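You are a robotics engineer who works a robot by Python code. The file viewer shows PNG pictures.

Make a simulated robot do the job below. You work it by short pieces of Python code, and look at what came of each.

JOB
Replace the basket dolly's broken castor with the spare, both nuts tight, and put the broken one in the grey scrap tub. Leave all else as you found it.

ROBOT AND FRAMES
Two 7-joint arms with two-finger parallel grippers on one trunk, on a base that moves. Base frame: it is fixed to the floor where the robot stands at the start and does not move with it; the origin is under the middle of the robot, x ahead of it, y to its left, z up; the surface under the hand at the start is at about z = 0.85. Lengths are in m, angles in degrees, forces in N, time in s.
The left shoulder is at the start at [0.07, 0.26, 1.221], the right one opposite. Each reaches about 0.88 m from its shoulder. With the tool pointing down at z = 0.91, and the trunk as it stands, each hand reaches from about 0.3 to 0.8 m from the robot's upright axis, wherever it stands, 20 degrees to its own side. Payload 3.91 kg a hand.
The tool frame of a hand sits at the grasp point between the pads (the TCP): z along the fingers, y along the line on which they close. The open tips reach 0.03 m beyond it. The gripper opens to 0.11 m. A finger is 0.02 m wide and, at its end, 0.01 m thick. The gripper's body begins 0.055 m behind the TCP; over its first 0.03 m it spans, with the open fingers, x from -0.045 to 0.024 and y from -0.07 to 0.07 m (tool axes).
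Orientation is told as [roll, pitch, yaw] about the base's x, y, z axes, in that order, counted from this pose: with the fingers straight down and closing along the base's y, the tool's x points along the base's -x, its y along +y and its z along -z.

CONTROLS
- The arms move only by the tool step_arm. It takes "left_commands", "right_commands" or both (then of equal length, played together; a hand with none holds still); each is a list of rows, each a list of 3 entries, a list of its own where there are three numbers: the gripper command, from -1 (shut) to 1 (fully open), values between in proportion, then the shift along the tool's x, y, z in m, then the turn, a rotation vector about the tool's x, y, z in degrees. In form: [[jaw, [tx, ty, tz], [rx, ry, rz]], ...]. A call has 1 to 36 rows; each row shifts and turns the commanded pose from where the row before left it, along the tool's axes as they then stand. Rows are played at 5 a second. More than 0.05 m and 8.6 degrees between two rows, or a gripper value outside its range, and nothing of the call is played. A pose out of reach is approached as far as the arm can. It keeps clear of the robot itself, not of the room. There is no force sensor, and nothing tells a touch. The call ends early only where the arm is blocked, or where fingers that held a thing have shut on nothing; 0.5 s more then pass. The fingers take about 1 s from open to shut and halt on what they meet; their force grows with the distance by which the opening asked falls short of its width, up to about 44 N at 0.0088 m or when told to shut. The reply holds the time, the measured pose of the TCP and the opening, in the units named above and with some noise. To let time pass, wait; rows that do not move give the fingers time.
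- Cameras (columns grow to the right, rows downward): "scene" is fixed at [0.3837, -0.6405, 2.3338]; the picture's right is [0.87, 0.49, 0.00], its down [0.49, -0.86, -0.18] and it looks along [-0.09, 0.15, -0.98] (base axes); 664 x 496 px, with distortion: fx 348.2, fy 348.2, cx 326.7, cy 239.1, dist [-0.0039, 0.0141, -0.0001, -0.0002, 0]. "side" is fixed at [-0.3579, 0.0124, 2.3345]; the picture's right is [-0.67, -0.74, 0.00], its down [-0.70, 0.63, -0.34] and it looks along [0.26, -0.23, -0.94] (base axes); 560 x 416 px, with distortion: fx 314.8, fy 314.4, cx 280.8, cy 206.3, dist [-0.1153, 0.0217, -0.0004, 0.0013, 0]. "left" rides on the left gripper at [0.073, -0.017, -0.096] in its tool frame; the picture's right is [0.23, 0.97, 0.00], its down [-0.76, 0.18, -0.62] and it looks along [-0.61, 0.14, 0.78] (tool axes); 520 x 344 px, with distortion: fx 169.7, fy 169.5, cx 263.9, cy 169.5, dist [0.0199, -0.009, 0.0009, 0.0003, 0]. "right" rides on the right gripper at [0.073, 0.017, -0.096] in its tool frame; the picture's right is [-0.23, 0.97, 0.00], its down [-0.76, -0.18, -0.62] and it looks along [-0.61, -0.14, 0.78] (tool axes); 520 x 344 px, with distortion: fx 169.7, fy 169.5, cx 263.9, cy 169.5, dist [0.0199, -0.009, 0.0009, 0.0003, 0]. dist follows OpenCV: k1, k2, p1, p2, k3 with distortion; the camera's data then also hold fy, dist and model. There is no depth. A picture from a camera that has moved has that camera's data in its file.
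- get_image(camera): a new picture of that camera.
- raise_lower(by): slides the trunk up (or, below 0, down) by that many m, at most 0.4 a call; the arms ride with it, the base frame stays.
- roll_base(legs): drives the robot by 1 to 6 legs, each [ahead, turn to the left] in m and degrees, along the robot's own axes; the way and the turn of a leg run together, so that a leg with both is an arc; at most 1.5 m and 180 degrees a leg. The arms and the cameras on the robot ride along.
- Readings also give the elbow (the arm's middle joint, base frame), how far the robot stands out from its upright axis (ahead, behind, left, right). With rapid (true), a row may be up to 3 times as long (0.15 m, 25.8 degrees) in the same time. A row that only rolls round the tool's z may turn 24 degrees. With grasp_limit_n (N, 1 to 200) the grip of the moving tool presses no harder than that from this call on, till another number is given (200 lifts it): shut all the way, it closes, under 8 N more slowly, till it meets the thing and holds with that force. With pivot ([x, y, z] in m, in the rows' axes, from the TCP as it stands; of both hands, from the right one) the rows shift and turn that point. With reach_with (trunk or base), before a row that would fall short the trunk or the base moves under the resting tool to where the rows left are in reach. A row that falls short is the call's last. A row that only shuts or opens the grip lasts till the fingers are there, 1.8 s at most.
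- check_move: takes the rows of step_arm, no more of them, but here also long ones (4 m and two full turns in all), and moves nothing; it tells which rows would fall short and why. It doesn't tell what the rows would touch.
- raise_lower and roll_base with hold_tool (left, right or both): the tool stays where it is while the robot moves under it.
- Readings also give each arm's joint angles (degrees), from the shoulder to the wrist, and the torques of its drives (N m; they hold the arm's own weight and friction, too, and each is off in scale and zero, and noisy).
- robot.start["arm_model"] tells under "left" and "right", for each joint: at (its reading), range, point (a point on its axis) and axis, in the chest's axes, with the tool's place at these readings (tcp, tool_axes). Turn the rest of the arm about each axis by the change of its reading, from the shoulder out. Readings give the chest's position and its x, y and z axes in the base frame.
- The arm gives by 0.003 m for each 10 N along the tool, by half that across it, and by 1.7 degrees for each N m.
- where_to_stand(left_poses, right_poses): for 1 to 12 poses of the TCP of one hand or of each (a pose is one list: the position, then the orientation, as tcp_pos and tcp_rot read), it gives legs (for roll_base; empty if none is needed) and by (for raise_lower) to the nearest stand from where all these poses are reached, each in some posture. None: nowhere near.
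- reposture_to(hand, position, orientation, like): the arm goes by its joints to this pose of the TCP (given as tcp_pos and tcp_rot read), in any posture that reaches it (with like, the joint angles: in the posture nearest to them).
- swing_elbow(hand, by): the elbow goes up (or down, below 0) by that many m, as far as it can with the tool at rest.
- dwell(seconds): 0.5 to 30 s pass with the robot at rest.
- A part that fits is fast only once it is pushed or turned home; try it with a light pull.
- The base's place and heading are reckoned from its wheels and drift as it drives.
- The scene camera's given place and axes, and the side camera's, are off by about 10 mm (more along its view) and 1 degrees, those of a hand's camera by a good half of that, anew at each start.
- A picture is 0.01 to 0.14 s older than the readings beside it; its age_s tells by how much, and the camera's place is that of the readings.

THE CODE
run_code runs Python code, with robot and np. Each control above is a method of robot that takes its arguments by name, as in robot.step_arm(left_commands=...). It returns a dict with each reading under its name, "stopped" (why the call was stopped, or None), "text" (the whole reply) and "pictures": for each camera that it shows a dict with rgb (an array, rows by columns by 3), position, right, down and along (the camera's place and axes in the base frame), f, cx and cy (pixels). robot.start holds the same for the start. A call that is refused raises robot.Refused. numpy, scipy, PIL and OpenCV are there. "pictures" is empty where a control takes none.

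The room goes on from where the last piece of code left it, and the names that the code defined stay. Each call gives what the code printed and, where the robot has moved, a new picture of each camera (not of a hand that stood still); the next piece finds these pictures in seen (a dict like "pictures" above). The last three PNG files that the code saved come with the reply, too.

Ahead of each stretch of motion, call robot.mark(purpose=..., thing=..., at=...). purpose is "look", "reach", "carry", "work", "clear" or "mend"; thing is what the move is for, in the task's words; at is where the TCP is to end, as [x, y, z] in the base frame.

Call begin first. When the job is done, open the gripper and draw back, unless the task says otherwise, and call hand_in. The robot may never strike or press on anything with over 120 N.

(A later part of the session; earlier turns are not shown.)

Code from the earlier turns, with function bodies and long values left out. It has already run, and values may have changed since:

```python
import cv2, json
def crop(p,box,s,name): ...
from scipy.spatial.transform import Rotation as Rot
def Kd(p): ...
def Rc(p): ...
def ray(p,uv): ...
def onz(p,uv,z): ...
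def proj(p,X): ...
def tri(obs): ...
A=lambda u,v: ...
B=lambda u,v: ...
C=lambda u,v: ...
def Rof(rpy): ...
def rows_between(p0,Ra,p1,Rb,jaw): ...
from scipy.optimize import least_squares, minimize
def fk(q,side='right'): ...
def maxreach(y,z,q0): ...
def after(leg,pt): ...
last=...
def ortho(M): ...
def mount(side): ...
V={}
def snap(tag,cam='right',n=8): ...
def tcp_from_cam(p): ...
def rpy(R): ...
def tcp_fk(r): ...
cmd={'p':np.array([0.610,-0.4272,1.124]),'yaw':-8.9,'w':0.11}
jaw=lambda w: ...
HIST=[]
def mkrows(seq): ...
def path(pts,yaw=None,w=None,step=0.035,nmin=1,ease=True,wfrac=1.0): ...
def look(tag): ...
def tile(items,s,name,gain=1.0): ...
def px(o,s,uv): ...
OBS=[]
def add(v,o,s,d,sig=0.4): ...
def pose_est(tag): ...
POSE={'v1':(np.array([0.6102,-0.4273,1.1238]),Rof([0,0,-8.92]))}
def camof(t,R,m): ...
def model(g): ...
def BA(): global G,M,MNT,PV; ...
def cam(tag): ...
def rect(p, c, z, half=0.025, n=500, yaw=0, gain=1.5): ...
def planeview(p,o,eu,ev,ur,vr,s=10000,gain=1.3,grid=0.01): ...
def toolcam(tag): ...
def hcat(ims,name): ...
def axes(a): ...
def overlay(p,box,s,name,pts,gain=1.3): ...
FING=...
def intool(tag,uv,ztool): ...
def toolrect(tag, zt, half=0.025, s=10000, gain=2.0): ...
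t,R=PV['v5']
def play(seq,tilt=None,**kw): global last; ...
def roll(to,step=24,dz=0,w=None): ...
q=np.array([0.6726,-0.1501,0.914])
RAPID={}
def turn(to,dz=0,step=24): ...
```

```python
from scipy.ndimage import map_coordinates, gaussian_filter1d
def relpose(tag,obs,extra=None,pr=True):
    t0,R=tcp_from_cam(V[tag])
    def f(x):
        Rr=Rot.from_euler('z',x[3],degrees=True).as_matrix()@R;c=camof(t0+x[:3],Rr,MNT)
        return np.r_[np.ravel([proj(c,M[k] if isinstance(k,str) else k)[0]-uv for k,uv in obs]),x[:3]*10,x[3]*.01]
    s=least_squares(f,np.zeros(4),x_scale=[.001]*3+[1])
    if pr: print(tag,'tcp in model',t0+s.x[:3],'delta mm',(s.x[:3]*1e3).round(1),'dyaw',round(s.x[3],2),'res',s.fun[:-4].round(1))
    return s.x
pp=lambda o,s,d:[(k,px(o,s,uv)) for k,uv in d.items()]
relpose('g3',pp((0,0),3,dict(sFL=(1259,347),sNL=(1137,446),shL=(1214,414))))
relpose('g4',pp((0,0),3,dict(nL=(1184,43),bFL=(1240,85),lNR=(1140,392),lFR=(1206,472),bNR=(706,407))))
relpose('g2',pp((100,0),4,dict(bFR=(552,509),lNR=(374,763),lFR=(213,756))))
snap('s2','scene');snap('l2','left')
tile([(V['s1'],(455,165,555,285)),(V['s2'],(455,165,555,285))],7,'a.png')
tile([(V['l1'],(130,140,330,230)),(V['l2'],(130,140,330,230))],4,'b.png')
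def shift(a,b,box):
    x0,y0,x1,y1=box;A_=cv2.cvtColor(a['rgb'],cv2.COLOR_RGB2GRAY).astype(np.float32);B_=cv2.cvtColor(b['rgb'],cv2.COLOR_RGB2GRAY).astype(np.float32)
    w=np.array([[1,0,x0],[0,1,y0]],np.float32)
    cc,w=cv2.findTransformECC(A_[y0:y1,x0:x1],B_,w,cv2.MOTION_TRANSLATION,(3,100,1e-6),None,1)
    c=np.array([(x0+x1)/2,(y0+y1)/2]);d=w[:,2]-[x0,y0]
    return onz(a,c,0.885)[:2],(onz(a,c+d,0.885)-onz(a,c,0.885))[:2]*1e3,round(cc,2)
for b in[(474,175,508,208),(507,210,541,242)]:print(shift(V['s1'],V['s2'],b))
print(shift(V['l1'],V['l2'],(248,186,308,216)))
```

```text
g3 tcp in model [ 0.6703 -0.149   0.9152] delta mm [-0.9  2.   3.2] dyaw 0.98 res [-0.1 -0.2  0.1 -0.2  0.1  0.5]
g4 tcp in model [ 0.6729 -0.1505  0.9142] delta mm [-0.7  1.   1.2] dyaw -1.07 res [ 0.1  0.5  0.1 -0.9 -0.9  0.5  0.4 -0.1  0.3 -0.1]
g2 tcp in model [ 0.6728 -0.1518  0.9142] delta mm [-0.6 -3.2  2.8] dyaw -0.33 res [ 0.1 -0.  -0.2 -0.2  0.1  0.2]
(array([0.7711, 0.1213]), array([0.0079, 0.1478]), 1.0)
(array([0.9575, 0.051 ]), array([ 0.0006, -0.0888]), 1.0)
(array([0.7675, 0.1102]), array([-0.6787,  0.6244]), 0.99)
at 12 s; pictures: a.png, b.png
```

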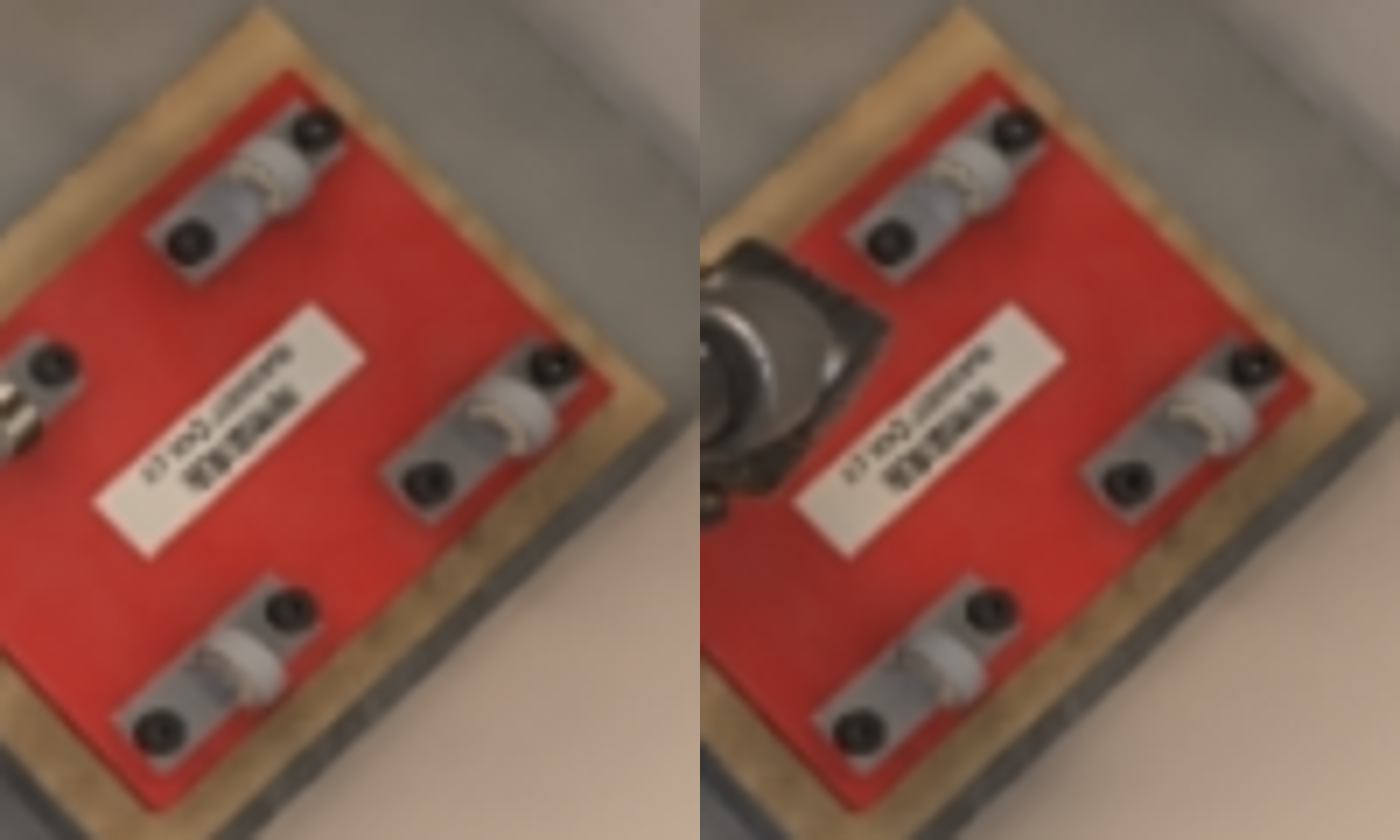

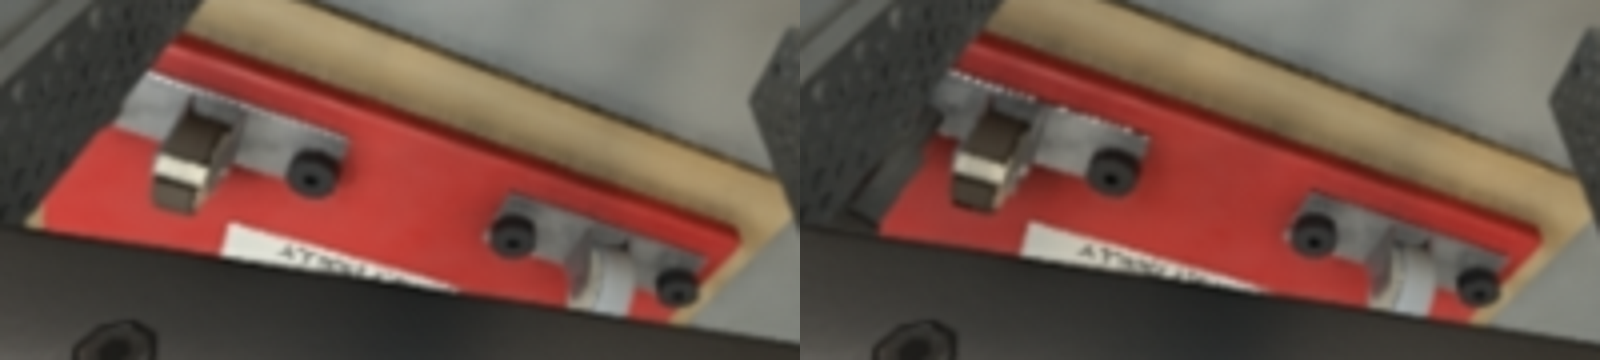

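```python
snap('g4b');print(shift(V['g4'],V['g4b'],(380,60,500,160)),tcp_from_cam(V['g4b'])[0],tcp_from_cam(V['g4'])[0])
add('g3',(0,0),3,dict(sFL=(1259,347),sNL=(1137,446),shL=(1214,414),bFL=(313,158),nL=(334,292)))
add('g4',(0,0),3,dict(nL=(1184,43),bFL=(1240,85),lNR=(1140,392),lFR=(1206,472),bNR=(706,407)))
add('g2',(100,0),4,dict(bFR=(552,509),lNR=(374,763),lFR=(213,756)))
for v in('g2','g3','g4'):POSE[v]=tcp_from_cam(V[v])
s=BA()
for v in PV: print(v,(PV[v][0]-POSE[v][0])*1e3,PV[v][0],(PV[v][0]-V[v].get('cmd',{'p':0})['p'])*1e3,rpy(PV[v][1])-rpy(POSE[v][1]))
for v,k,uv,sg in OBS: print(v,k,(proj(cam(v),M[k])[0]-uv).round(1),end='; ')
print([ (proj(toolcam('v1'),[sx*G['fw'],sy*w/2,.03])[0]-uv).round(1).tolist() for w,sy,sx,uv in FING])
```

```text
(array([ 0.7812, -0.0763]), array([0.0007, 0.0003]), 1.0) [ 0.6737 -0.1515  0.913 ] [ 0.6737 -0.1515  0.913 ]
rms 0.9239053234702357 mount [  2.5118   2.5949 -10.2828] [-0.1415 -0.3235  0.142 ] sd [0.4855 0.3374 0.4167] [0.0902 0.1573 0.1369]
{'bx': (0.6912, 0.0005), 'by': (-0.0987, 0.0004), 'bz': (0.8801, 0.0008), 'ba': (-20.0299, 0.1573), 'sx': (0.6445, 0.0006), 'sy': (-0.3477, 0.0005), 'sz': (0.8609, 0.0007), 'sa': (-27.8759, 0.1756), 'L': (0.1349, 0.0004), 'W': (0.0431, 0.0002), 'D': (0.1114, 0.0003), 'nh': (0.0166, 0.0003), 'lx': (0.7712, 0.0008), 'ly': (-0.1056, 0.0005), 'lz': (0.8755, 0.0009), 'l2x': (0.8146, 0.0009), 'l2y': (-0.1207, 0.0006), 'fw': (0.0096, 0.0001)}
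nR [ 0.6722 -0.151   0.8967] nL [ 0.7103 -0.0463  0.8967]
v1 [ 0.1153  0.2135 -0.2506] [ 0.6103 -0.4271  1.1235] [ 610.3153 -427.0865 1123.5494] [-0.0099 -0.0017 -0.0133]
v2 [ 0.2206 -0.1008  1.1603] [ 0.6364 -0.3196  1.0289] [ 1.4201  0.4361 -1.1448] [ 0.0051 -0.0096  0.0893]
v3 [ 0.0124  0.3434 -1.0357] [ 0.6569 -0.2251  1.0024] [ -3.1156 -35.077    7.4472] [-0.0039  0.0017  0.1731]
v4 [-0.6236 -0.2094 -0.3989] [ 0.6696 -0.1629  0.9555] [ 0.5907  0.105  -1.519 ] [ 0.0267 -0.0026  0.0135]
v5 [-0.9485 -0.0477 -0.2287] [ 0.6726 -0.1519  0.9113] [ 0.0682 -0.8909 -1.7453] [0.0026 0.0064 0.0052]
g2 [ 0.0301 -1.6566  0.3146] [ 0.6735 -0.1502  0.9117] [ 0.898  -0.1324 -2.2862] [-0.0164 -0.0023 -0.0197]
g3 [0.6542 0.63   0.8605] [ 0.6719 -0.1504  0.9128] [-0.7014 -0.2744 -2.18  ] [ 0.0053 -0.0057 -0.2032]
g4 [ 0.0795 -0.0531  0.0364] [ 0.6738 -0.1515  0.913 ] [ 1.1624 -1.4405 -2.9638] [-0.0003  0.0222 -0.0722]
v1 sNR [ 0.2 -0.1]; v1 sNL [ 0. -0.]; v1 sFL [-0.4  0.3]; v1 sFR [ 0.2 -0. ]; v1 shR [0.3 0. ]; v1 shL [-0.1 -0. ]; v1 bNR [ 0.6 -0. ]; v1 bNL [-0.1  0.1]; v1 bFR [ 0.3 -0.1]; v1 nR [-0.3 -0.1]; v1 nL [-0.3 -0.1]; v2 sNR [-0.3  0.1]; v2 sNL [-0.1  0.1]; v2 sFL [-0.2 -0.1]; v2 sFR [0.3 0. ]; v2 shR [0.1 0.5]; v2 shL [-0.1  0.6]; v2 bNR [0.4 0.1]; v2 bNL [ 0.1 -0.5]; v2 bFR [-0.  -0.2]; v2 lNR [0.  0.4]; v2 lFR [-0.  -0.1]; v3 sNR [-0.5  0.2]; v3 sNL [0.2 0.4]; v3 sFL [-0.1 -0.3]; v3 sFR [ 0.2 -0.4]; v3 shR [ 0.6 -0.1]; v3 shL [0.3 0.4]; v3 bNR [-0.1 -0.1]; v3 bNL [-0.4 -0.3]; v3 bFR [0.  0.1]; v3 lNR [ 0.4 -0.3]; v3 lFR [ 0.3 -0.1]; v3 nR [0.  0.3]; v3 nL [-0.1 -0.1]; v2 nR [-0.   0.2]; v2 nL [-0.  -0.2]; v4 bNR [-0.4  0.2]; v4 bFR [ 0.  -0.2]; v4 nR [-0.4  0.2]; v4 bNL [ 0.2 -0.3]; v4 nL [ 0.2 -0.2]; v4 sNR [-0.1  0.2]; v4 sFR [ 0.1 -0.4]; v4 shR [ 0.3 -0.3]; v4 sNL [-0.2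  0.1]; v4 sFL [-0.1  0.1]; v4 shL [ 0.2 -0.3]; v5 bNR [0.1 0.1]; v5 bNL [ 0.1 -0.2]; v5 nR [-0. -0.]; v5 sNL [-0.5  0.5]; v5 sFL [ 0.2 -0.2]; v5 shL [ 0.1 -0.3]; g3 sFL [-0.4 -0. ]; g3 sNL [0.1 0.5]; g3 shL [0.2 0.8]; g3 bFL [-0.1 -0.9]; g3 nL [-0.  -0.1]; g4 nL [0.7 0.6]; g4 bFL [0.3 0. ]; g4 lNR [-0.5 -0.1]; g4 lFR [-0.3 -0.1]; g4 bNR [-1.5 -0.7]; g2 bFR [ 1.2 -0.3]; g2 lNR [-0.6  0. ]; g2 lFR [-0.5  0.2]; [[-0.2, -0.1], [0.2, 0.4], [-0.2, 0.1], [-0.2, -0.2], [0.0, -0.1], [0.6, 0.3], [0.1, 0.1], [-0.3, -1.0], [0.4, -0.1], [0.3, 0.2], [-0.1, 0.5], [0.1, -0.2], [0.1, 0.1], [-0.4, 0.7]]
at 12 s; pictures: none, as the robot has not moved
```

```python
gm=np.zeros((344,520),np.uint8)
cv2.fillPoly(gm,[np.array([(55,344),(65,300),(108,245),(132,203),(196,190),(212,150),(226,128),(272,118),(302,116),(322,172),(388,166),(420,208),(445,225),(490,300),(490,344)])],1)
def depthmap(c,uv,extra=()):
    K,d=Kd(c);n=cv2.undistortPoints(uv[:,None,:].astype(float),K,d)[:,0];r=np.c_[n,np.ones(len(n))]@Rc(c);o=c['position']
    at=lambda z:o+r*((z-o[2])/np.minimum(r[:,2],-1e-3))[:,None]
    ex,ey=axes(G['ba']);ob=np.array([G['bx'],G['by'],0])
    X=at(0.877);a=(X-ob)@ex;b=(X-ob)@ey;deck=(a>-.042)&(a<.24)&(b>-.088)&(b<.32)
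    X=np.where(deck[:,None],X,at(0.858));a=(X-ob)@ex;b=(X-ob)@ey;ok=(a>-.11)&(a<.17)&(b>-.36)&(b<.17)
    for z in np.arange(0.89,0.937,0.005):
        Y=at(z);ok&=~((abs((Y-ob)@ex)<.029)&(abs((Y-ob)@ey)<.02))
    Y=at(0.893);nl=np.linalg.norm((Y-M['nL'])[:,:2],axis=1)<.018;X[nl]=Y[nl]
    return X,ok
def align(a,b,pr=True):
    """TCP pose of view b relative to view a (nearly same pose), by the static scene"""
    t,R=PV[a] if a in PV else tcp_from_cam(V[a]);ca=camof(t,R,MNT);x=np.zeros(6)
    for sg in(3,1.5,0.8):
        def pre(v):
            f=np.log(V[v]['rgb'].astype(np.float32)+10);return cv2.GaussianBlur(f,(0,0),sg)-cv2.GaussianBlur(f,(0,0),sg*3)
        Ia,Ib=pre(a),pre(b);g=np.hypot(*np.gradient(Ia,axis=(0,1))).sum(2);g[cv2.dilate(gm,np.ones((9,9)))>0]=0;g[:6]=0;g[:,:6]=0;g[:,-6:]=0
        vv,uu=np.nonzero(g>0.03/sg);uv=np.c_[uu,vv];X,ok=depthmap(ca,uv);X=X[ok];ref=Ia[vv[ok],uu[ok]]
        def f(x):
            q=proj(camof(t+x[:3]*1e-3,Rot.from_rotvec(x[3:],degrees=True).as_matrix()@R,MNT),X)
            return np.r_[(np.stack([map_coordinates(Ib[...,k].astype(float),[q[:,1],q[:,0]],order=1,mode='nearest') for k in range(3)],1)-ref).ravel()]
        x=least_squares(lambda y:np.r_[f(y-1),np.repeat((y[3:5]-1)*.03,200)],x+1,loss='soft_l1',f_scale=.03,diff_step=1e-3,max_nfev=25).x-1
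    if pr: print('align',a,b,'mm',x[:3].round(2),'deg',x[3:].round(2),len(X))
    return x
turn(328)
def regrip(back,dz=0,w=0.037):
    play([(cmd['p'],cmd['yaw'],w)]+roll(back,dz=dz,w=w)+[(cmd['p']+[0,0,dz],back,0)])
regrip(4,dz=-0.0007);look('g5')
turn(304,dz=0.0027);look('g6')
align('g4','g6')
hcat([toolrect('g5',0.0163,s=12000),toolrect('g6',0.0163,s=12000)],'a.png')
```

```text
cmd [ 0.6726 -0.1501  0.916 ] 328.0 | read-cmd mm [ 0.9 -0.8 -1.9] fk-cmd [ 1.5 -1.9 -2.7] rot [0.0, -0.1, -31.9] dyaw 0.1 open 0.0264 t 13.6
    q [106.6, -1.4, -131.6, 85.4, -49.2, 19.6, -159.2] tq [26.45, 0.63, 6.62, -2.95, 0.21, 0.07, 0.14] chest [0.1389, -0.0106, 1.2209]  
cmd [ 0.6726 -0.1501  0.9153] 4 | read-cmd mm [1.9 0.6 1.1] fk-cmd [ 2.2 -1.1  1.2] rot [0.0, -0.2, 4.1] dyaw 0.1 open 0.0265 t 18.7
    q [95.4, 4.3, -108.7, 80.4, -72.8, 8.1, 153.5] tq [23.04, -0.12, 5.89, -1.61, 0.2, -0.14, -0.02] chest [0.1385, -0.0104, 1.2206]  
   cam-tcp - cmd mm [0.1 0.4 0.8] [-0.03 -0.02  3.97]
cmd [ 0.6726 -0.1501  0.918 ] 304.0 | read-cmd mm [ 1.  -2.2 -1.5] fk-cmd [ 1.8 -1.1 -0.3] rot [-0.1, -0.1, -55.9] dyaw 0.1 open 0.0265 t 21.8
    q [105.9, -0.5, -128.9, 85.2, -52.2, 18.7, -136.5] tq [22.73, 0.11, 5.1, -1.12, -0.04, 0.48, 0.05] chest [0.1392, -0.0103, 1.2211]  
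   cam-tcp - cmd mm [ 0.9 -0.4 -1.4] [ -0.11  -0.06 -56.  ]
align g4 g6 mm [-0.08  0.08  3.45] deg [-0.1  -0.11  0.58] 12365
at 22 s; pictures: scene, right, side, a.png
```

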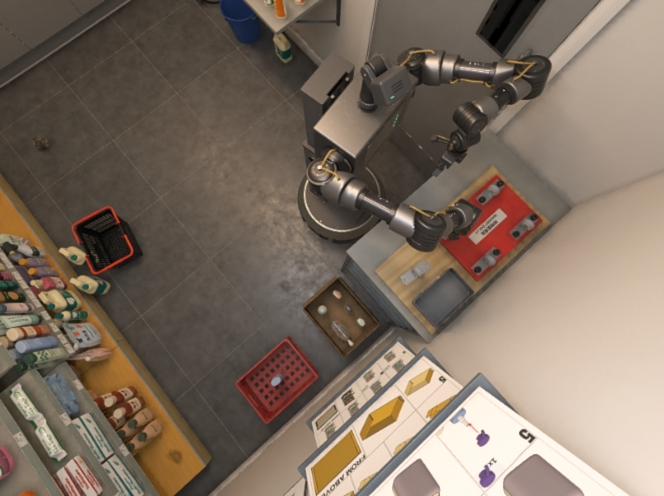

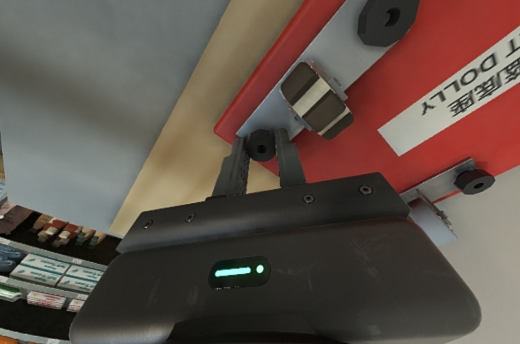

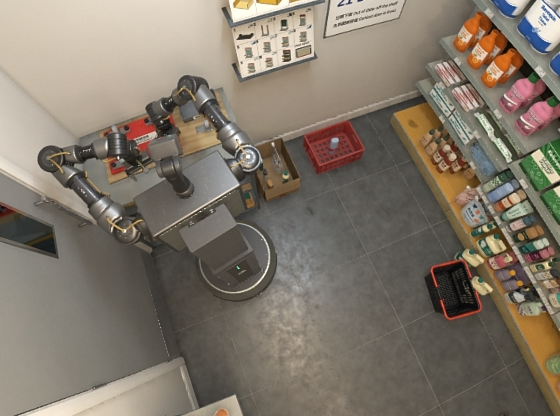

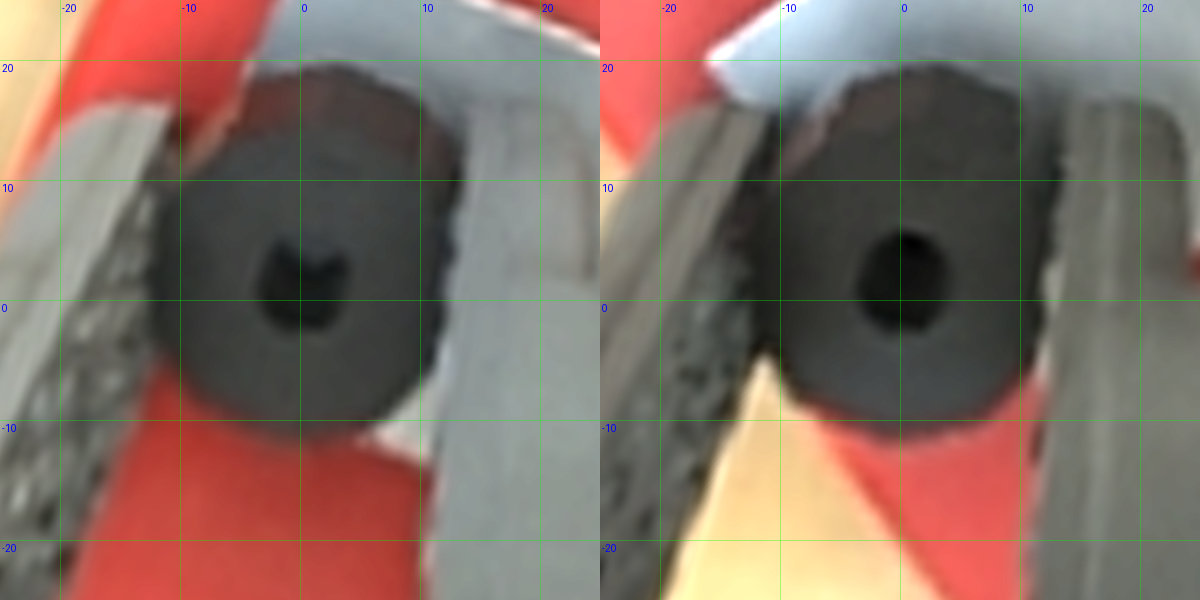

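```python
def align(a,b,pr=True,store=True):
    t,R=PV[a] if a in PV else tcp_from_cam(V[a]);ca=camof(t,R,MNT)
    tb,Rb=tcp_from_cam(V[b]);x=np.zeros(6);gmd=cv2.dilate(gm,np.ones((9,9)))
    for sg in(3,1.5,0.8):
        def pre(v):
            f=np.log(V[v]['rgb'].astype(np.float32)+10);return (cv2.GaussianBlur(f,(0,0),sg)-cv2.GaussianBlur(f,(0,0),sg*3)).astype(float)
        Ia,Ib=pre(a),pre(b);g=np.hypot(*np.gradient(Ia,axis=(0,1))).sum(2);g[gmd>0]=0;g[:6]=0;g[:,:6]=0;g[:,-6:]=0
        vv,uu=np.nonzero(g>0.03/sg);uv=np.c_[uu,vv];X,ok=depthmap(ca,uv)
        pose=lambda x:(tb+x[:3]*1e-3,Rot.from_rotvec(x[3:],degrees=True).as_matrix()@Rb)
        q=np.clip(proj(camof(*pose(x),MNT),X),-10,600).round().astype(int);ok&=(q[:,0]>6)&(q[:,0]<513)&(q[:,1]>6)&(q[:,1]<338)
        ok&=gmd[q[:,1].clip(0,343),q[:,0].clip(0,519)]==0
        X=X[ok];ref=Ia[vv[ok],uu[ok]]
        def f(x):
            q=proj(camof(*pose(x),MNT),X)
            return (np.stack([map_coordinates(Ib[...,k],[q[:,1],q[:,0]],order=1,mode='nearest') for k in range(3)],1)-ref).ravel()
        x=least_squares(lambda y:np.r_[f(y-10),np.repeat((y[3:5]-10)*.1,400)],x+10,loss='soft_l1',f_scale=.03,diff_step=1e-3,max_nfev=25).x-10
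    if store:PV[b]=pose(x)
    if pr: print('align',a,b,'tcp',pose(x)[0],'vs',a,((pose(x)[0]-t)*1e3).round(2),'vs cmd',((pose(x)[0]-V[b]['cmd']['p'])*1e3).round(1),'rpy',rpy(pose(x)[1]).round(2),len(X))
    return pose(x)
align('v5','g1');align('g1','g5');align('g4','g6');align('g5','g6',store=False);align('g1','g4',store=False)
hcat([toolrect(v,0.0163,half=0.009,s=25000,gain=3.5) for v in('v5','g1','g5')],'a.png')
tile([(V[v],(238,122,286,170)) for v in('g1','g4','g5','g6')],12,'b.png',2.5)
```

```text
align v5 g1 tcp [ 0.6725 -0.1509  0.9119] vs v5 [-0.11  1.    0.66] vs cmd [-0.1 -0.8 -2.1] rpy [ 0.14 -0.1  16.09] 13500
align g1 g5 tcp [ 0.6728 -0.1511  0.9149] vs g1 [ 0.38 -0.17  2.96] vs cmd [ 0.2 -1.  -0.4] rpy [ 0.07 -0.2   4.29] 12889
align g4 g6 tcp [ 0.6737 -0.1515  0.9165] vs g4 [-0.07  0.08  3.46] vs cmd [ 1.1 -1.4 -1.5] rpy [  0.04  -0.19 -55.19] 12357
align g5 g6 tcp [ 0.6725 -0.1498  0.913 ] vs g5 [-0.39  1.22 -1.87] vs cmd [-0.1  0.3 -5. ] rpy [  0.66   0.15 -55.95] 3752
align g1 g4 tcp [ 0.6726 -0.1488  0.9105] vs g1 [ 0.12  2.12 -1.37] vs cmd [-0.   1.3 -5.5] rpy [  0.21  -0.2  -56.7 ] 2817
at 22 s; pictures: a.png, b.png
```

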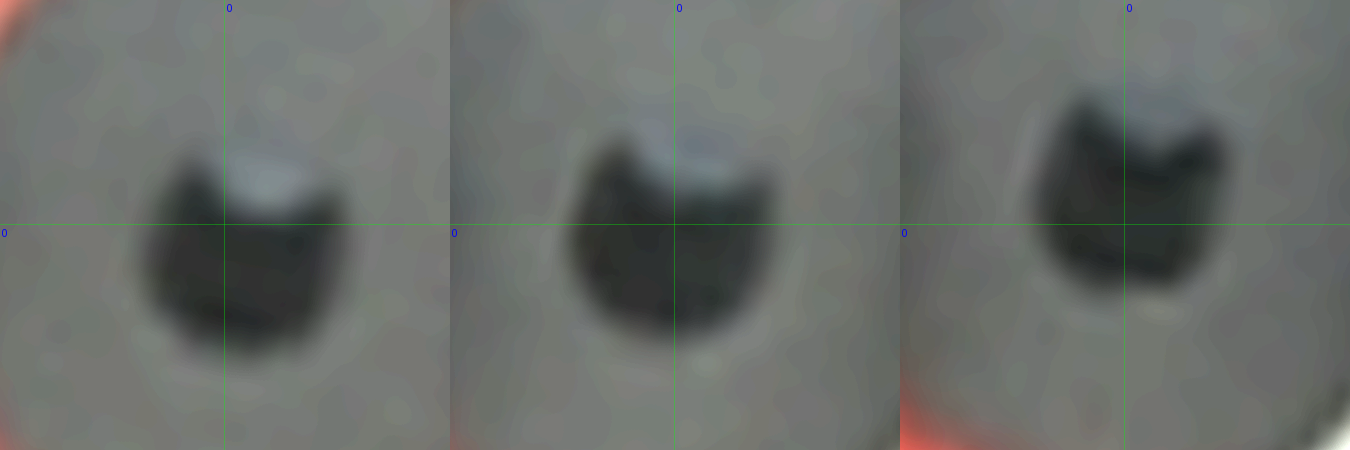

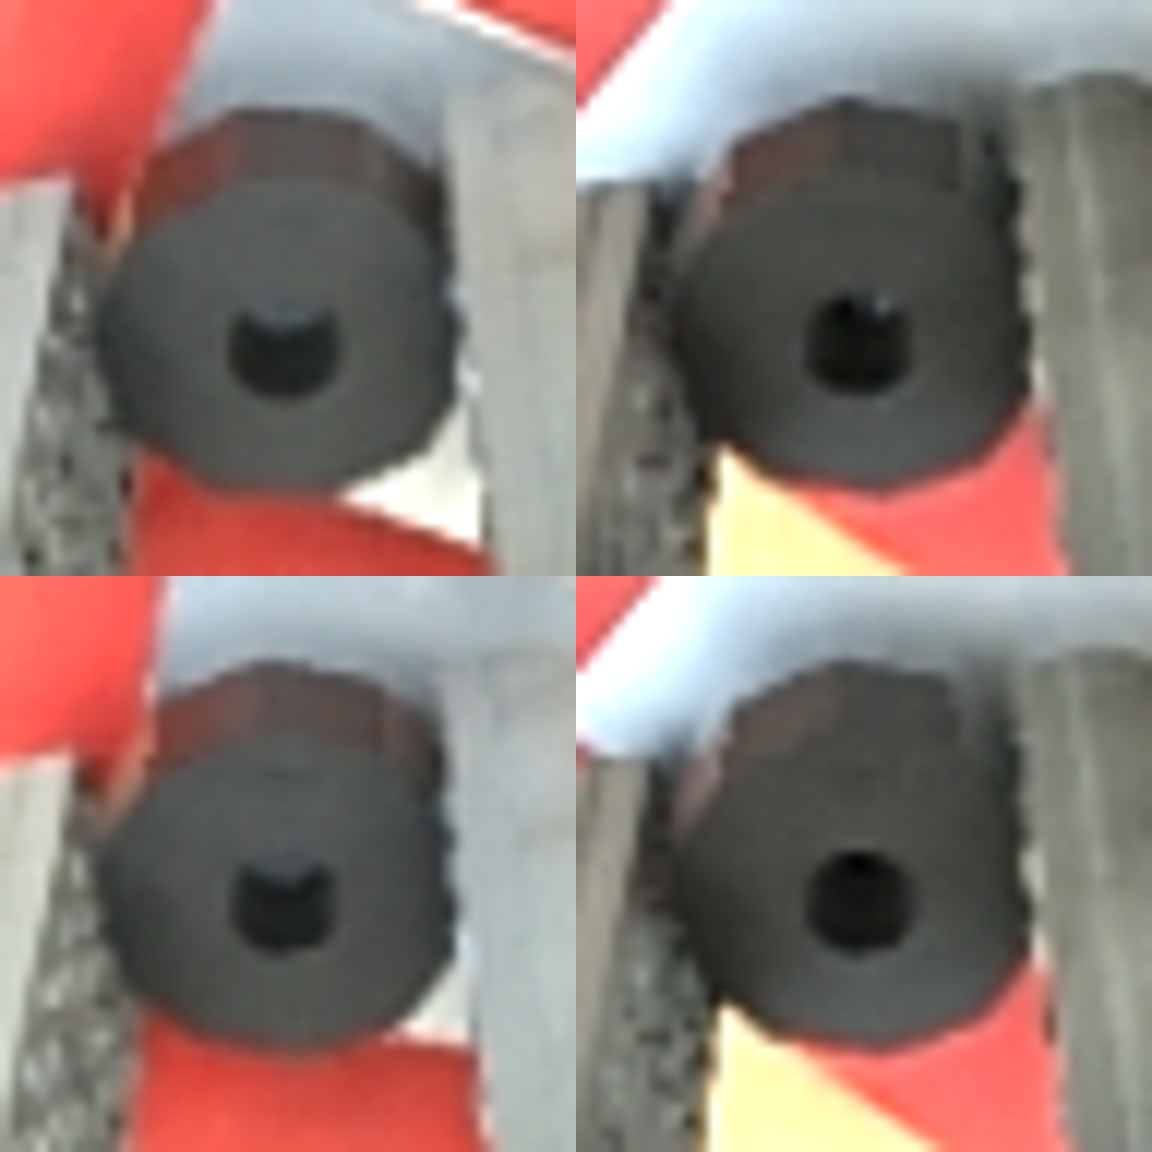

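```python
play([(cmd['p']+[0,0,0.0015],304,0),(cmd['p']+[0,0,0.003],304,0)]);look('g7');align('g6','g7')
tile([(V[v],(238,122,286,170)) for v in('g6','g7')],12,'b.png',2.5)
snap('s2','scene')
for b in[(474,175,508,208),(507,210,541,242)]:print(shift(V['s1'],V['s2'],b))
```

```text
cmd [ 0.6726 -0.1501  0.921 ] 304 | read-cmd mm [ 1.  -2.2 -4.5] fk-cmd [ 1.9 -1.2 -4.7] rot [-0.1, -0.2, -55.7] dyaw 0.3 open 0.0265 t 22.4
    q [105.9, -0.5, -128.9, 85.4, -52.2, 18.7, -136.5] tq [26.76, 1.08, 7.15, -2.66, 0.24, 0.24, 0.09] chest [0.1407, -0.0107, 1.2203]  
   cam-tcp - cmd mm [ 0.1 -0.9 -5.2] [ -0.    -0.12 -55.76]
align g6 g7 tcp [ 0.6737 -0.1514  0.9164] vs g6 [ 0.04  0.05 -0.06] vs cmd [ 1.1 -1.3 -4.6] rpy [  0.01  -0.26 -54.74] 12600
(array([0.7711, 0.1213]), array([0.1071, 0.0777]), 0.99)
(array([0.9575, 0.051 ]), array([-0.0421, -0.0943]), 1.0)
at 22 s; pictures: scene, side, b.png
```

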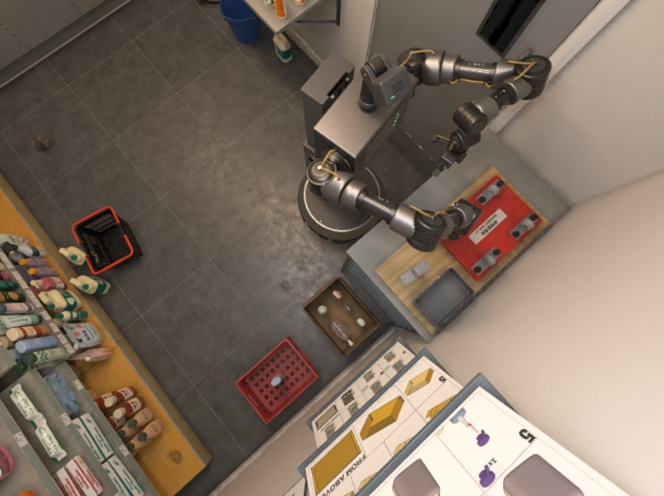

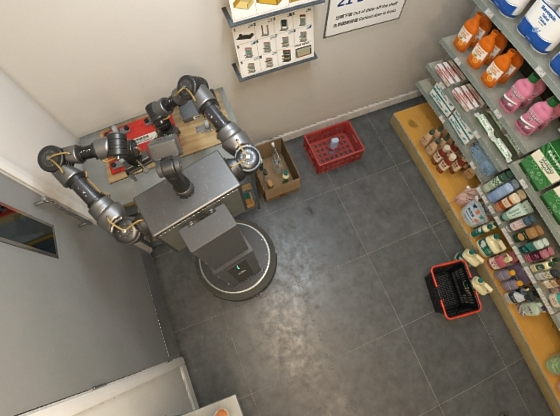

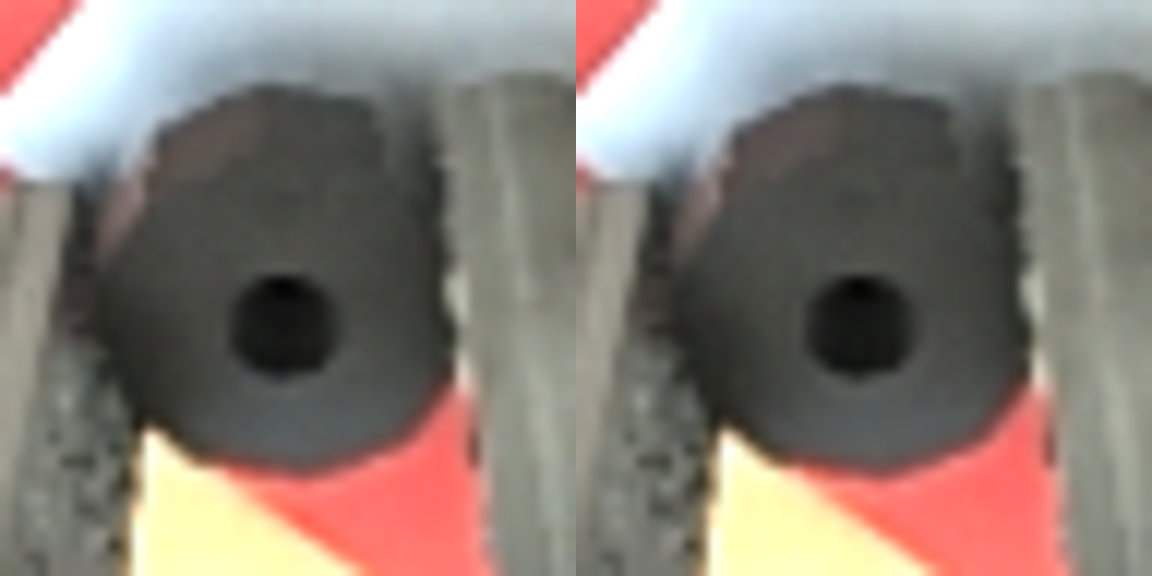

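```python
turn(328,dz=0.0022,step=12);look('g8');align('g7','g8')
tile([(V[v],(238,122,286,170)) for v in('g7','g8')],12,'b.png',2.5)
def dolly_check():
    snap('s2','scene',4)
    for b in[(474,175,508,208),(507,210,541,242)]:
        try: print('dolly',shift(V['s1'],V['s2'],b)[1:],end=' ')
        except Exception as e: print('dolly hidden',end=' ')
    print()
dolly_check()
```

```text
cmd [ 0.6726 -0.1501  0.9232] 328.0 | read-cmd mm [ 1.2 -2.  -6.6] fk-cmd [ 2.4 -1.3 -6.6] rot [-0.2, -0.2, -31.8] dyaw 0.2 open 0.0265 t 23.1
    q [107.9, -2.0, -133.0, 86.2, -47.5, 20.3, -158.0] tq [30.39, 2.16, 7.99, -4.37, 0.49, 0.03, 0.01] chest [0.1409, -0.0109, 1.2204]  
   cam-tcp - cmd mm [ 1.1 -0.8 -7.6] [  0.02  -0.04 -31.89]
align g7 g8 tcp [ 0.6743 -0.1511  0.9161] vs g7 [ 0.6   0.36 -0.32] vs cmd [ 1.7 -1.  -7.1] rpy [ -0.08  -0.06 -31.94] 11512
dolly (array([0.024 , 0.1605]), 0.99) dolly (array([-0.028 , -0.1077]), 1.0)
at 23 s; pictures: scene, right, side, b.png
```

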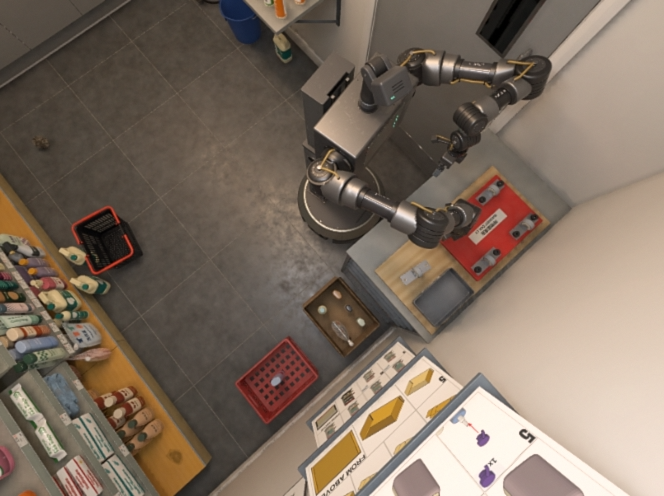

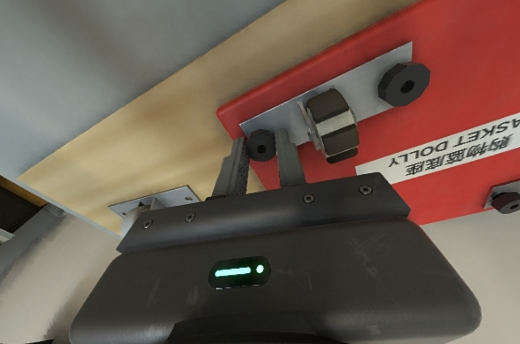

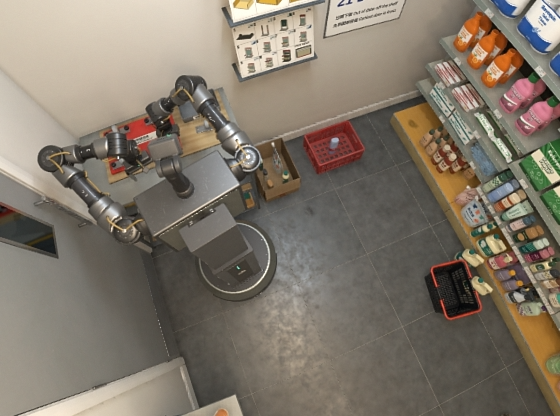

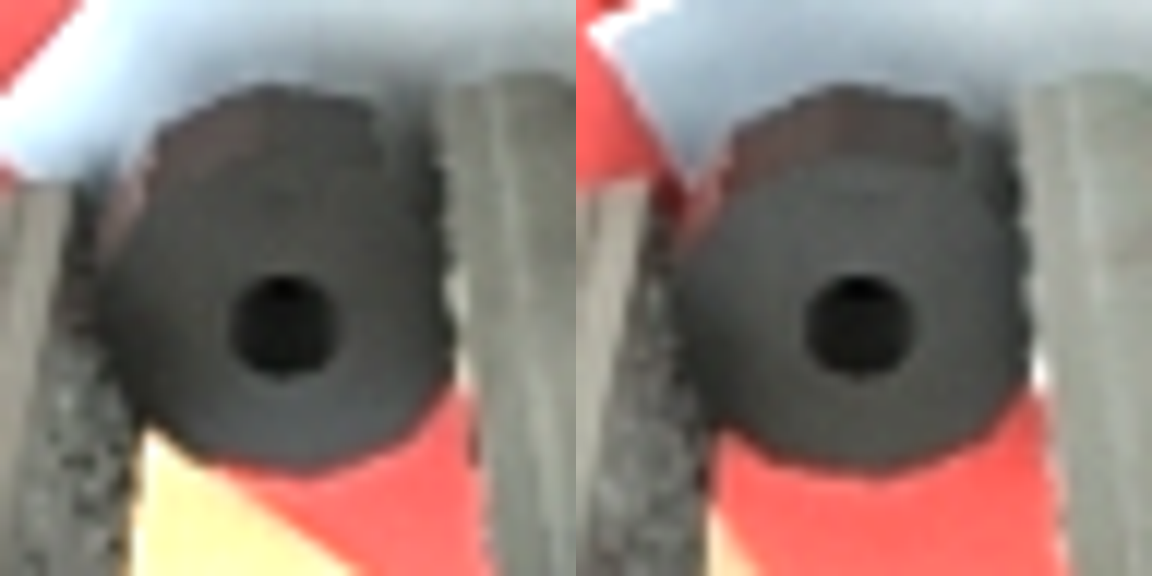

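```python
def unscrew_stroke(zgrip,a=4,b=328,pull=0.0073,tag='u'):
    w=0.037;p1=cmd['p'].copy();p1[2]=min(p1[2],zgrip+0.003)
    y=cmd['yaw'];n=int(np.ceil(abs(y-a)/24));pg=np.r_[p1[:2],zgrip]
    play([(p1,y,0),(p1,y,w)]+[(p1+(pg-p1)*i/n,y+(a-y)*i/n,w) for i in range(1,n+1)]+[(pg,a,0)]);look(tag+'a');z0=last['right_tcp_pos'][2]
    n=int(np.ceil(abs(b-a)/24))
    play([(pg+[0,0,0.0045*i/n+(pull-0.0045)*max(0,(i-(n-5))/5)],a+(b-a)*i/n,0) for i in range(1,n+1)]);look(tag+'b')
    print('rise mm',(last['right_tcp_pos'][2]-z0)*1e3)
unscrew_stroke(0.915,tag='u3')
align('g5','u3a');align('g8','u3b');dolly_check()
hcat([toolrect(v,0.0163,half=0.009,s=25000,gain=3.5) for v in('g5','u3a','u3b')],'a.png')
```

```text
cmd [ 0.6726 -0.1501  0.915 ] 4 | read-cmd mm [ 0.8  0.5 -1.1] fk-cmd [ 1.9 -1.4 -2. ] rot [0.0, -0.2, 4.1] dyaw 0.1 open 0.0264 t 27.4
    q [96.1, 4.1, -110.7, 81.0, -70.8, 9.0, 154.3] tq [23.93, 0.7, 6.28, -1.04, -0.06, 0.07, 0.0] chest [0.1393, -0.0107, 1.2202]  
   cam-tcp - cmd mm [ 1.3 -0.2 -0.9] [-0.02 -0.07  4.02]
cmd [ 0.6726 -0.1501  0.9223] 328.0 | read-cmd mm [ 1.6 -1.  -7.1] fk-cmd [ 1.7 -0.9 -7.2] rot [-0.1, 0.2, -31.6] dyaw 0.4 open 0.0264 t 30.7
    q [106.8, -1.1, -131.2, 85.8, -49.5, 19.7, -159.5] tq [31.93, 2.88, 6.79, -4.45, -0.39, -0.16, 0.01] chest [0.141, -0.0093, 1.2208]  
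   cam-tcp - cmd mm [ 0.3 -0.9 -8.1] [ -0.12   0.23 -31.73]
rise mm 1.2999999999999678
align g5 u3a tcp [ 0.6726 -0.1511  0.9128] vs g5 [-0.22 -0.08 -2.05] vs cmd [ 0.  -1.  -2.2] rpy [ 0.2  -0.13  4.32] 14976
align g8 u3b tcp [ 0.6741 -0.151   0.9141] vs g8 [-0.21  0.03 -2.05] vs cmd [ 1.5 -0.9 -8.2] rpy [  0.01   0.19 -31.63] 14278
dolly (array([0.0639, 0.0901]), 1.0) dolly (array([-0.0666, -0.0707]), 1.0)
at 31 s; pictures: scene, side, a.png
```

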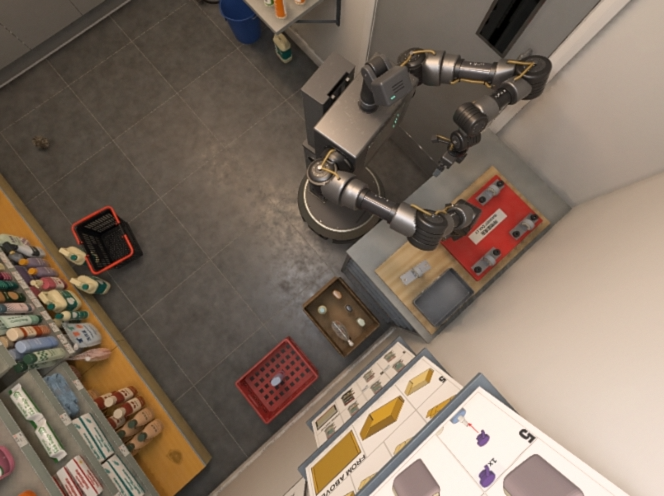

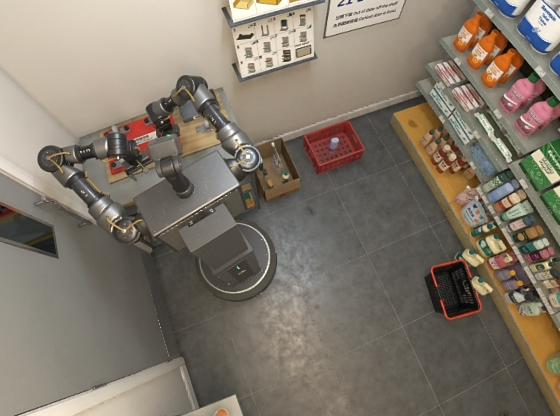

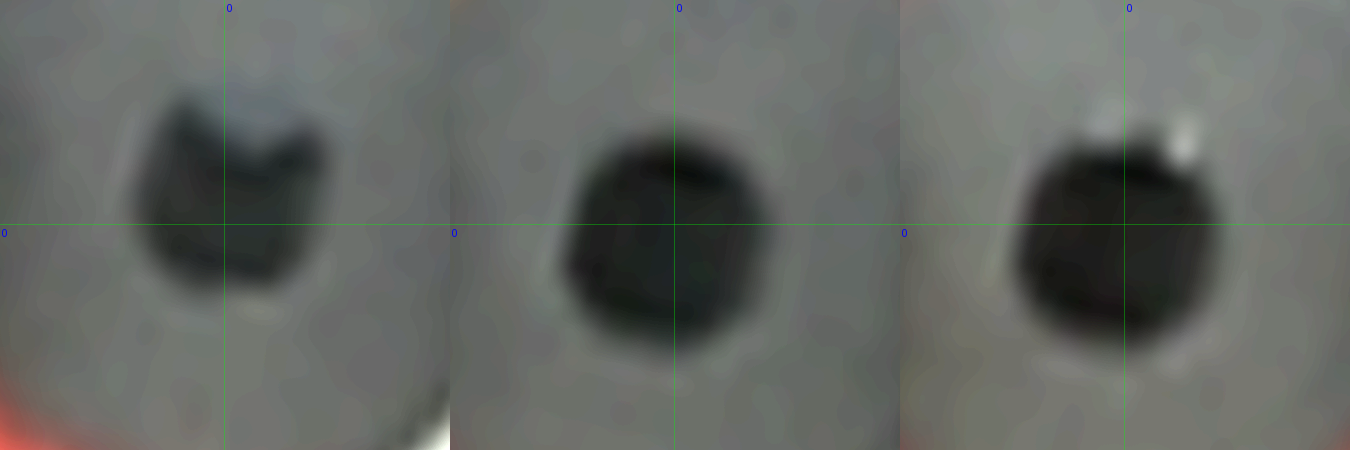

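```python
for i in(4,5,6):
    unscrew_stroke(0.915+0.001*(i-3),tag='u%d'%i,pull=0.0068)
    if last['right_tcp_pos'][2]-cmd['p'][2]>-0.0048: print('free?');break
align('g5','u%da'%i);align('g8','u%db'%i);dolly_check()
hcat([toolrect(v,0.0163,s=12000,gain=2.5) for v in('u%da'%i,'u%db'%i)],'a.png')
```

```text
cmd [ 0.6726 -0.1501  0.916 ] 4 | read-cmd mm [ 0.8 -0.6 -0.7] fk-cmd [ 1.3 -0.3 -1.2] rot [0.1, -0.2, 4.0] dyaw 0.0 open 0.0265 t 34.9
    q [95.7, 4.4, -109.4, 81.0, -72.0, 8.5, 154.0] tq [24.1, 0.81, 6.52, -1.21, -0.03, -0.17, 0.01] chest [0.1393, -0.0096, 1.2198]  
   cam-tcp - cmd mm [ 0.1 -1.5 -0.8] [ 0.2  -0.04  3.9 ]
cmd [ 0.6726 -0.1501  0.9228] 328.0 | read-cmd mm [ 1.6 -1.1 -6.9] fk-cmd [ 1.2 -0.8 -6. ] rot [0.1, 0.2, -31.8] dyaw 0.2 open 0.0265 t 38.1
    q [107.5, -1.5, -132.4, 86.1, -47.9, 20.2, -158.7] tq [32.14, 3.12, 6.7, -5.35, -0.15, -0.43, 0.04] chest [0.1399, -0.0098, 1.2212]  
   cam-tcp - cmd mm [-0.3 -2.2 -6.4] [  0.11   0.2  -31.73]
rise mm 0.6000000000000449
cmd [ 0.6726 -0.1501  0.917 ] 4 | read-cmd mm [ 0.1 -2.5 -1. ] fk-cmd [ 0.3 -1.5 -0.3] rot [0.0, -0.3, 4.0] dyaw 0.0 open 0.0264 t 42.4
    q [96.7, 4.2, -111.2, 81.7, -70.3, 9.3, 154.9] tq [24.7, -0.69, 6.55, -1.17, 0.25, 0.12, 0.01] chest [0.1385, -0.0104, 1.2216]  
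   cam-tcp - cmd mm [ 0.7 -1.  -3. ] [ 0.09 -0.26  3.98]
cmd [ 0.6726 -0.1501  0.9238] 328.0 | read-cmd mm [ 0.8 -1.  -0.5] fk-cmd [ 0.9 -0.5  0.9] rot [0.3, 0.0, -31.9] dyaw 0.1 open 0.0264 t 45.7
    q [108.0, -1.2, -131.7, 86.3, -48.7, 20.4, -158.8] tq [24.18, 1.23, 4.66, -3.26, 0.02, 0.04, 0.09] chest [0.1386, -0.0092, 1.2222]  
   cam-tcp - cmd mm [ 0.5 -0.7 -0.2] [  0.29   0.09 -31.96]
rise mm 7.299999999999973
free?
align g5 u5a tcp [ 0.6719 -0.152   0.9147] vs g5 [-0.92 -0.96 -0.2 ] vs cmd [-0.7 -1.9 -2.3] rpy [ 0.2  -0.47  4.22] 15117
align g8 u5b tcp [ 0.6727 -0.1499  0.9219] vs g8 [-1.6   1.11  5.79] vs cmd [ 0.1  0.2 -1.9] rpy [  0.23  -0.07 -31.23] 14385
dolly (array([-0.1459, -0.5949]), 0.99) dolly (array([ 0.1016, -0.1847]), 0.99)
at 46 s; pictures: scene, right, side, a.png
```

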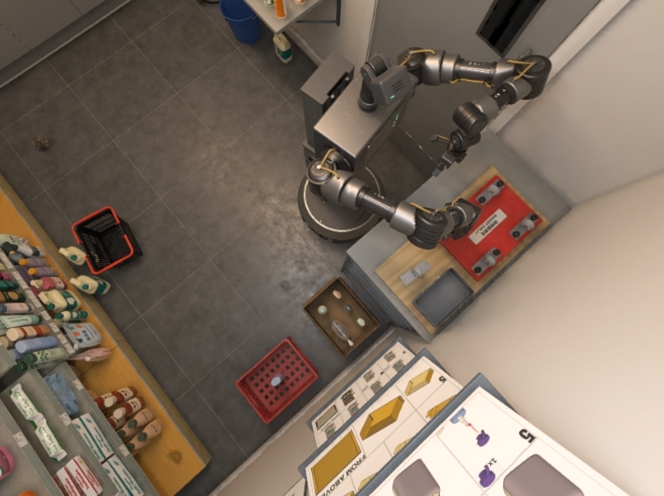

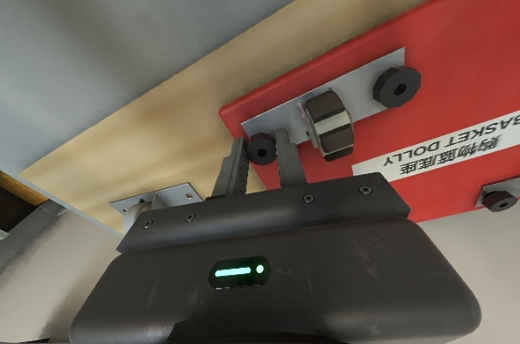

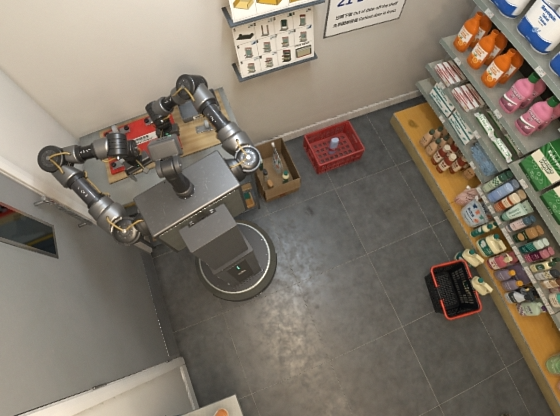

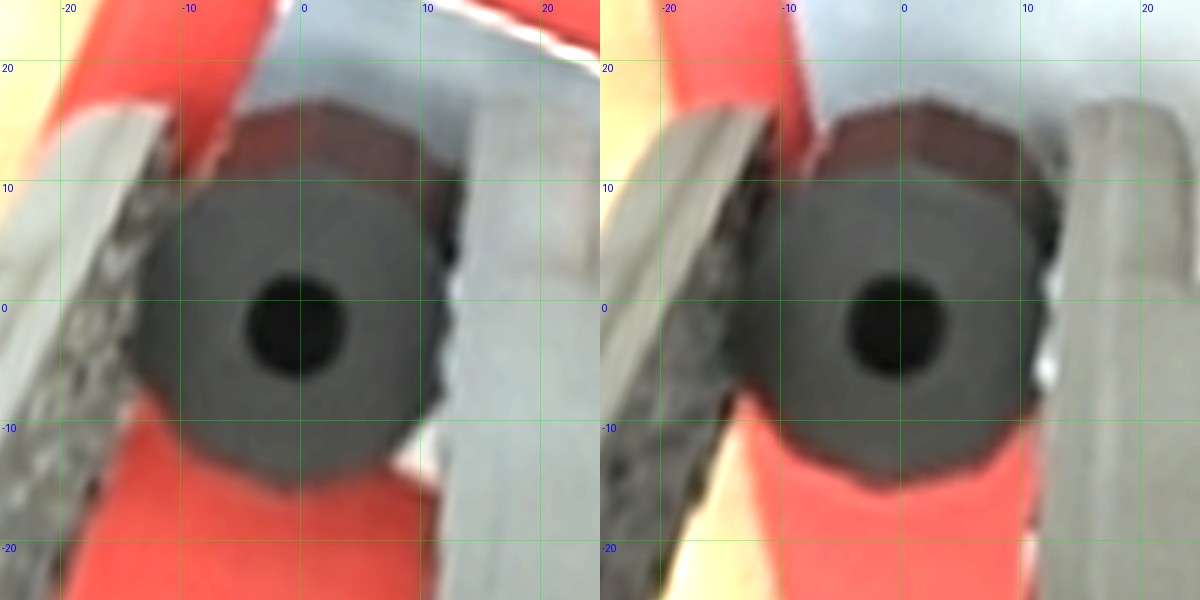

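```python
from scipy.interpolate import PchipInterpolator
def arc(pts,yaw=None,w=None,n=None,step=0.03,ystep=23.5,y0=0.0,y1=1.0,w0=0.0,w1=1.0):
    pts=np.array([cmd['p']]+[np.array(q,float) for q in pts]);yaw=cmd['yaw'] if yaw is None else yaw;w=cmd['w'] if w is None else w
    s=np.r_[0,np.cumsum(np.linalg.norm(np.diff(pts,axis=0),axis=1))];f=PchipInterpolator(s/s[-1],pts)
    for n in range(n or 2,37):
        t=np.arange(0,n+1)/n;u=0.35*t+0.65*(3*t**2-2*t**3);Q=f(u)
        Y=cmd['yaw']+(yaw-cmd['yaw'])*np.clip((t-y0)/(y1-y0),0,1);W=cmd['w']+(w-cmd['w'])*np.clip((t-w0)/(w1-w0),0,1)
        if np.linalg.norm(np.diff(Q,axis=0),axis=1).max()<=step and abs(np.diff(Y)).max()<=ystep: break
    return list(zip(Q[1:],Y[1:].tolist(),W[1:].tolist()))
SA=np.array([0.600,-0.225]);SB=np.array([0.580,-0.282])
robot.mark(purpose='carry',thing="right nut",at=[*SA,0.889])
seq=arc([[0.6726,-0.1503,0.938],[0.64,-0.185,0.942],[*SA,0.908],[*SA,0.896]],yaw=160)
print(len(seq),robot.check_move(right_commands=mkrows(seq))['text'])
try: play(seq);look('p1')
except robot.Refused as e: print(e)
```

```text
8 every row is in reach
row 1 steps farther than a row can; nothing moved
at 46 s; pictures: scene, side
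```

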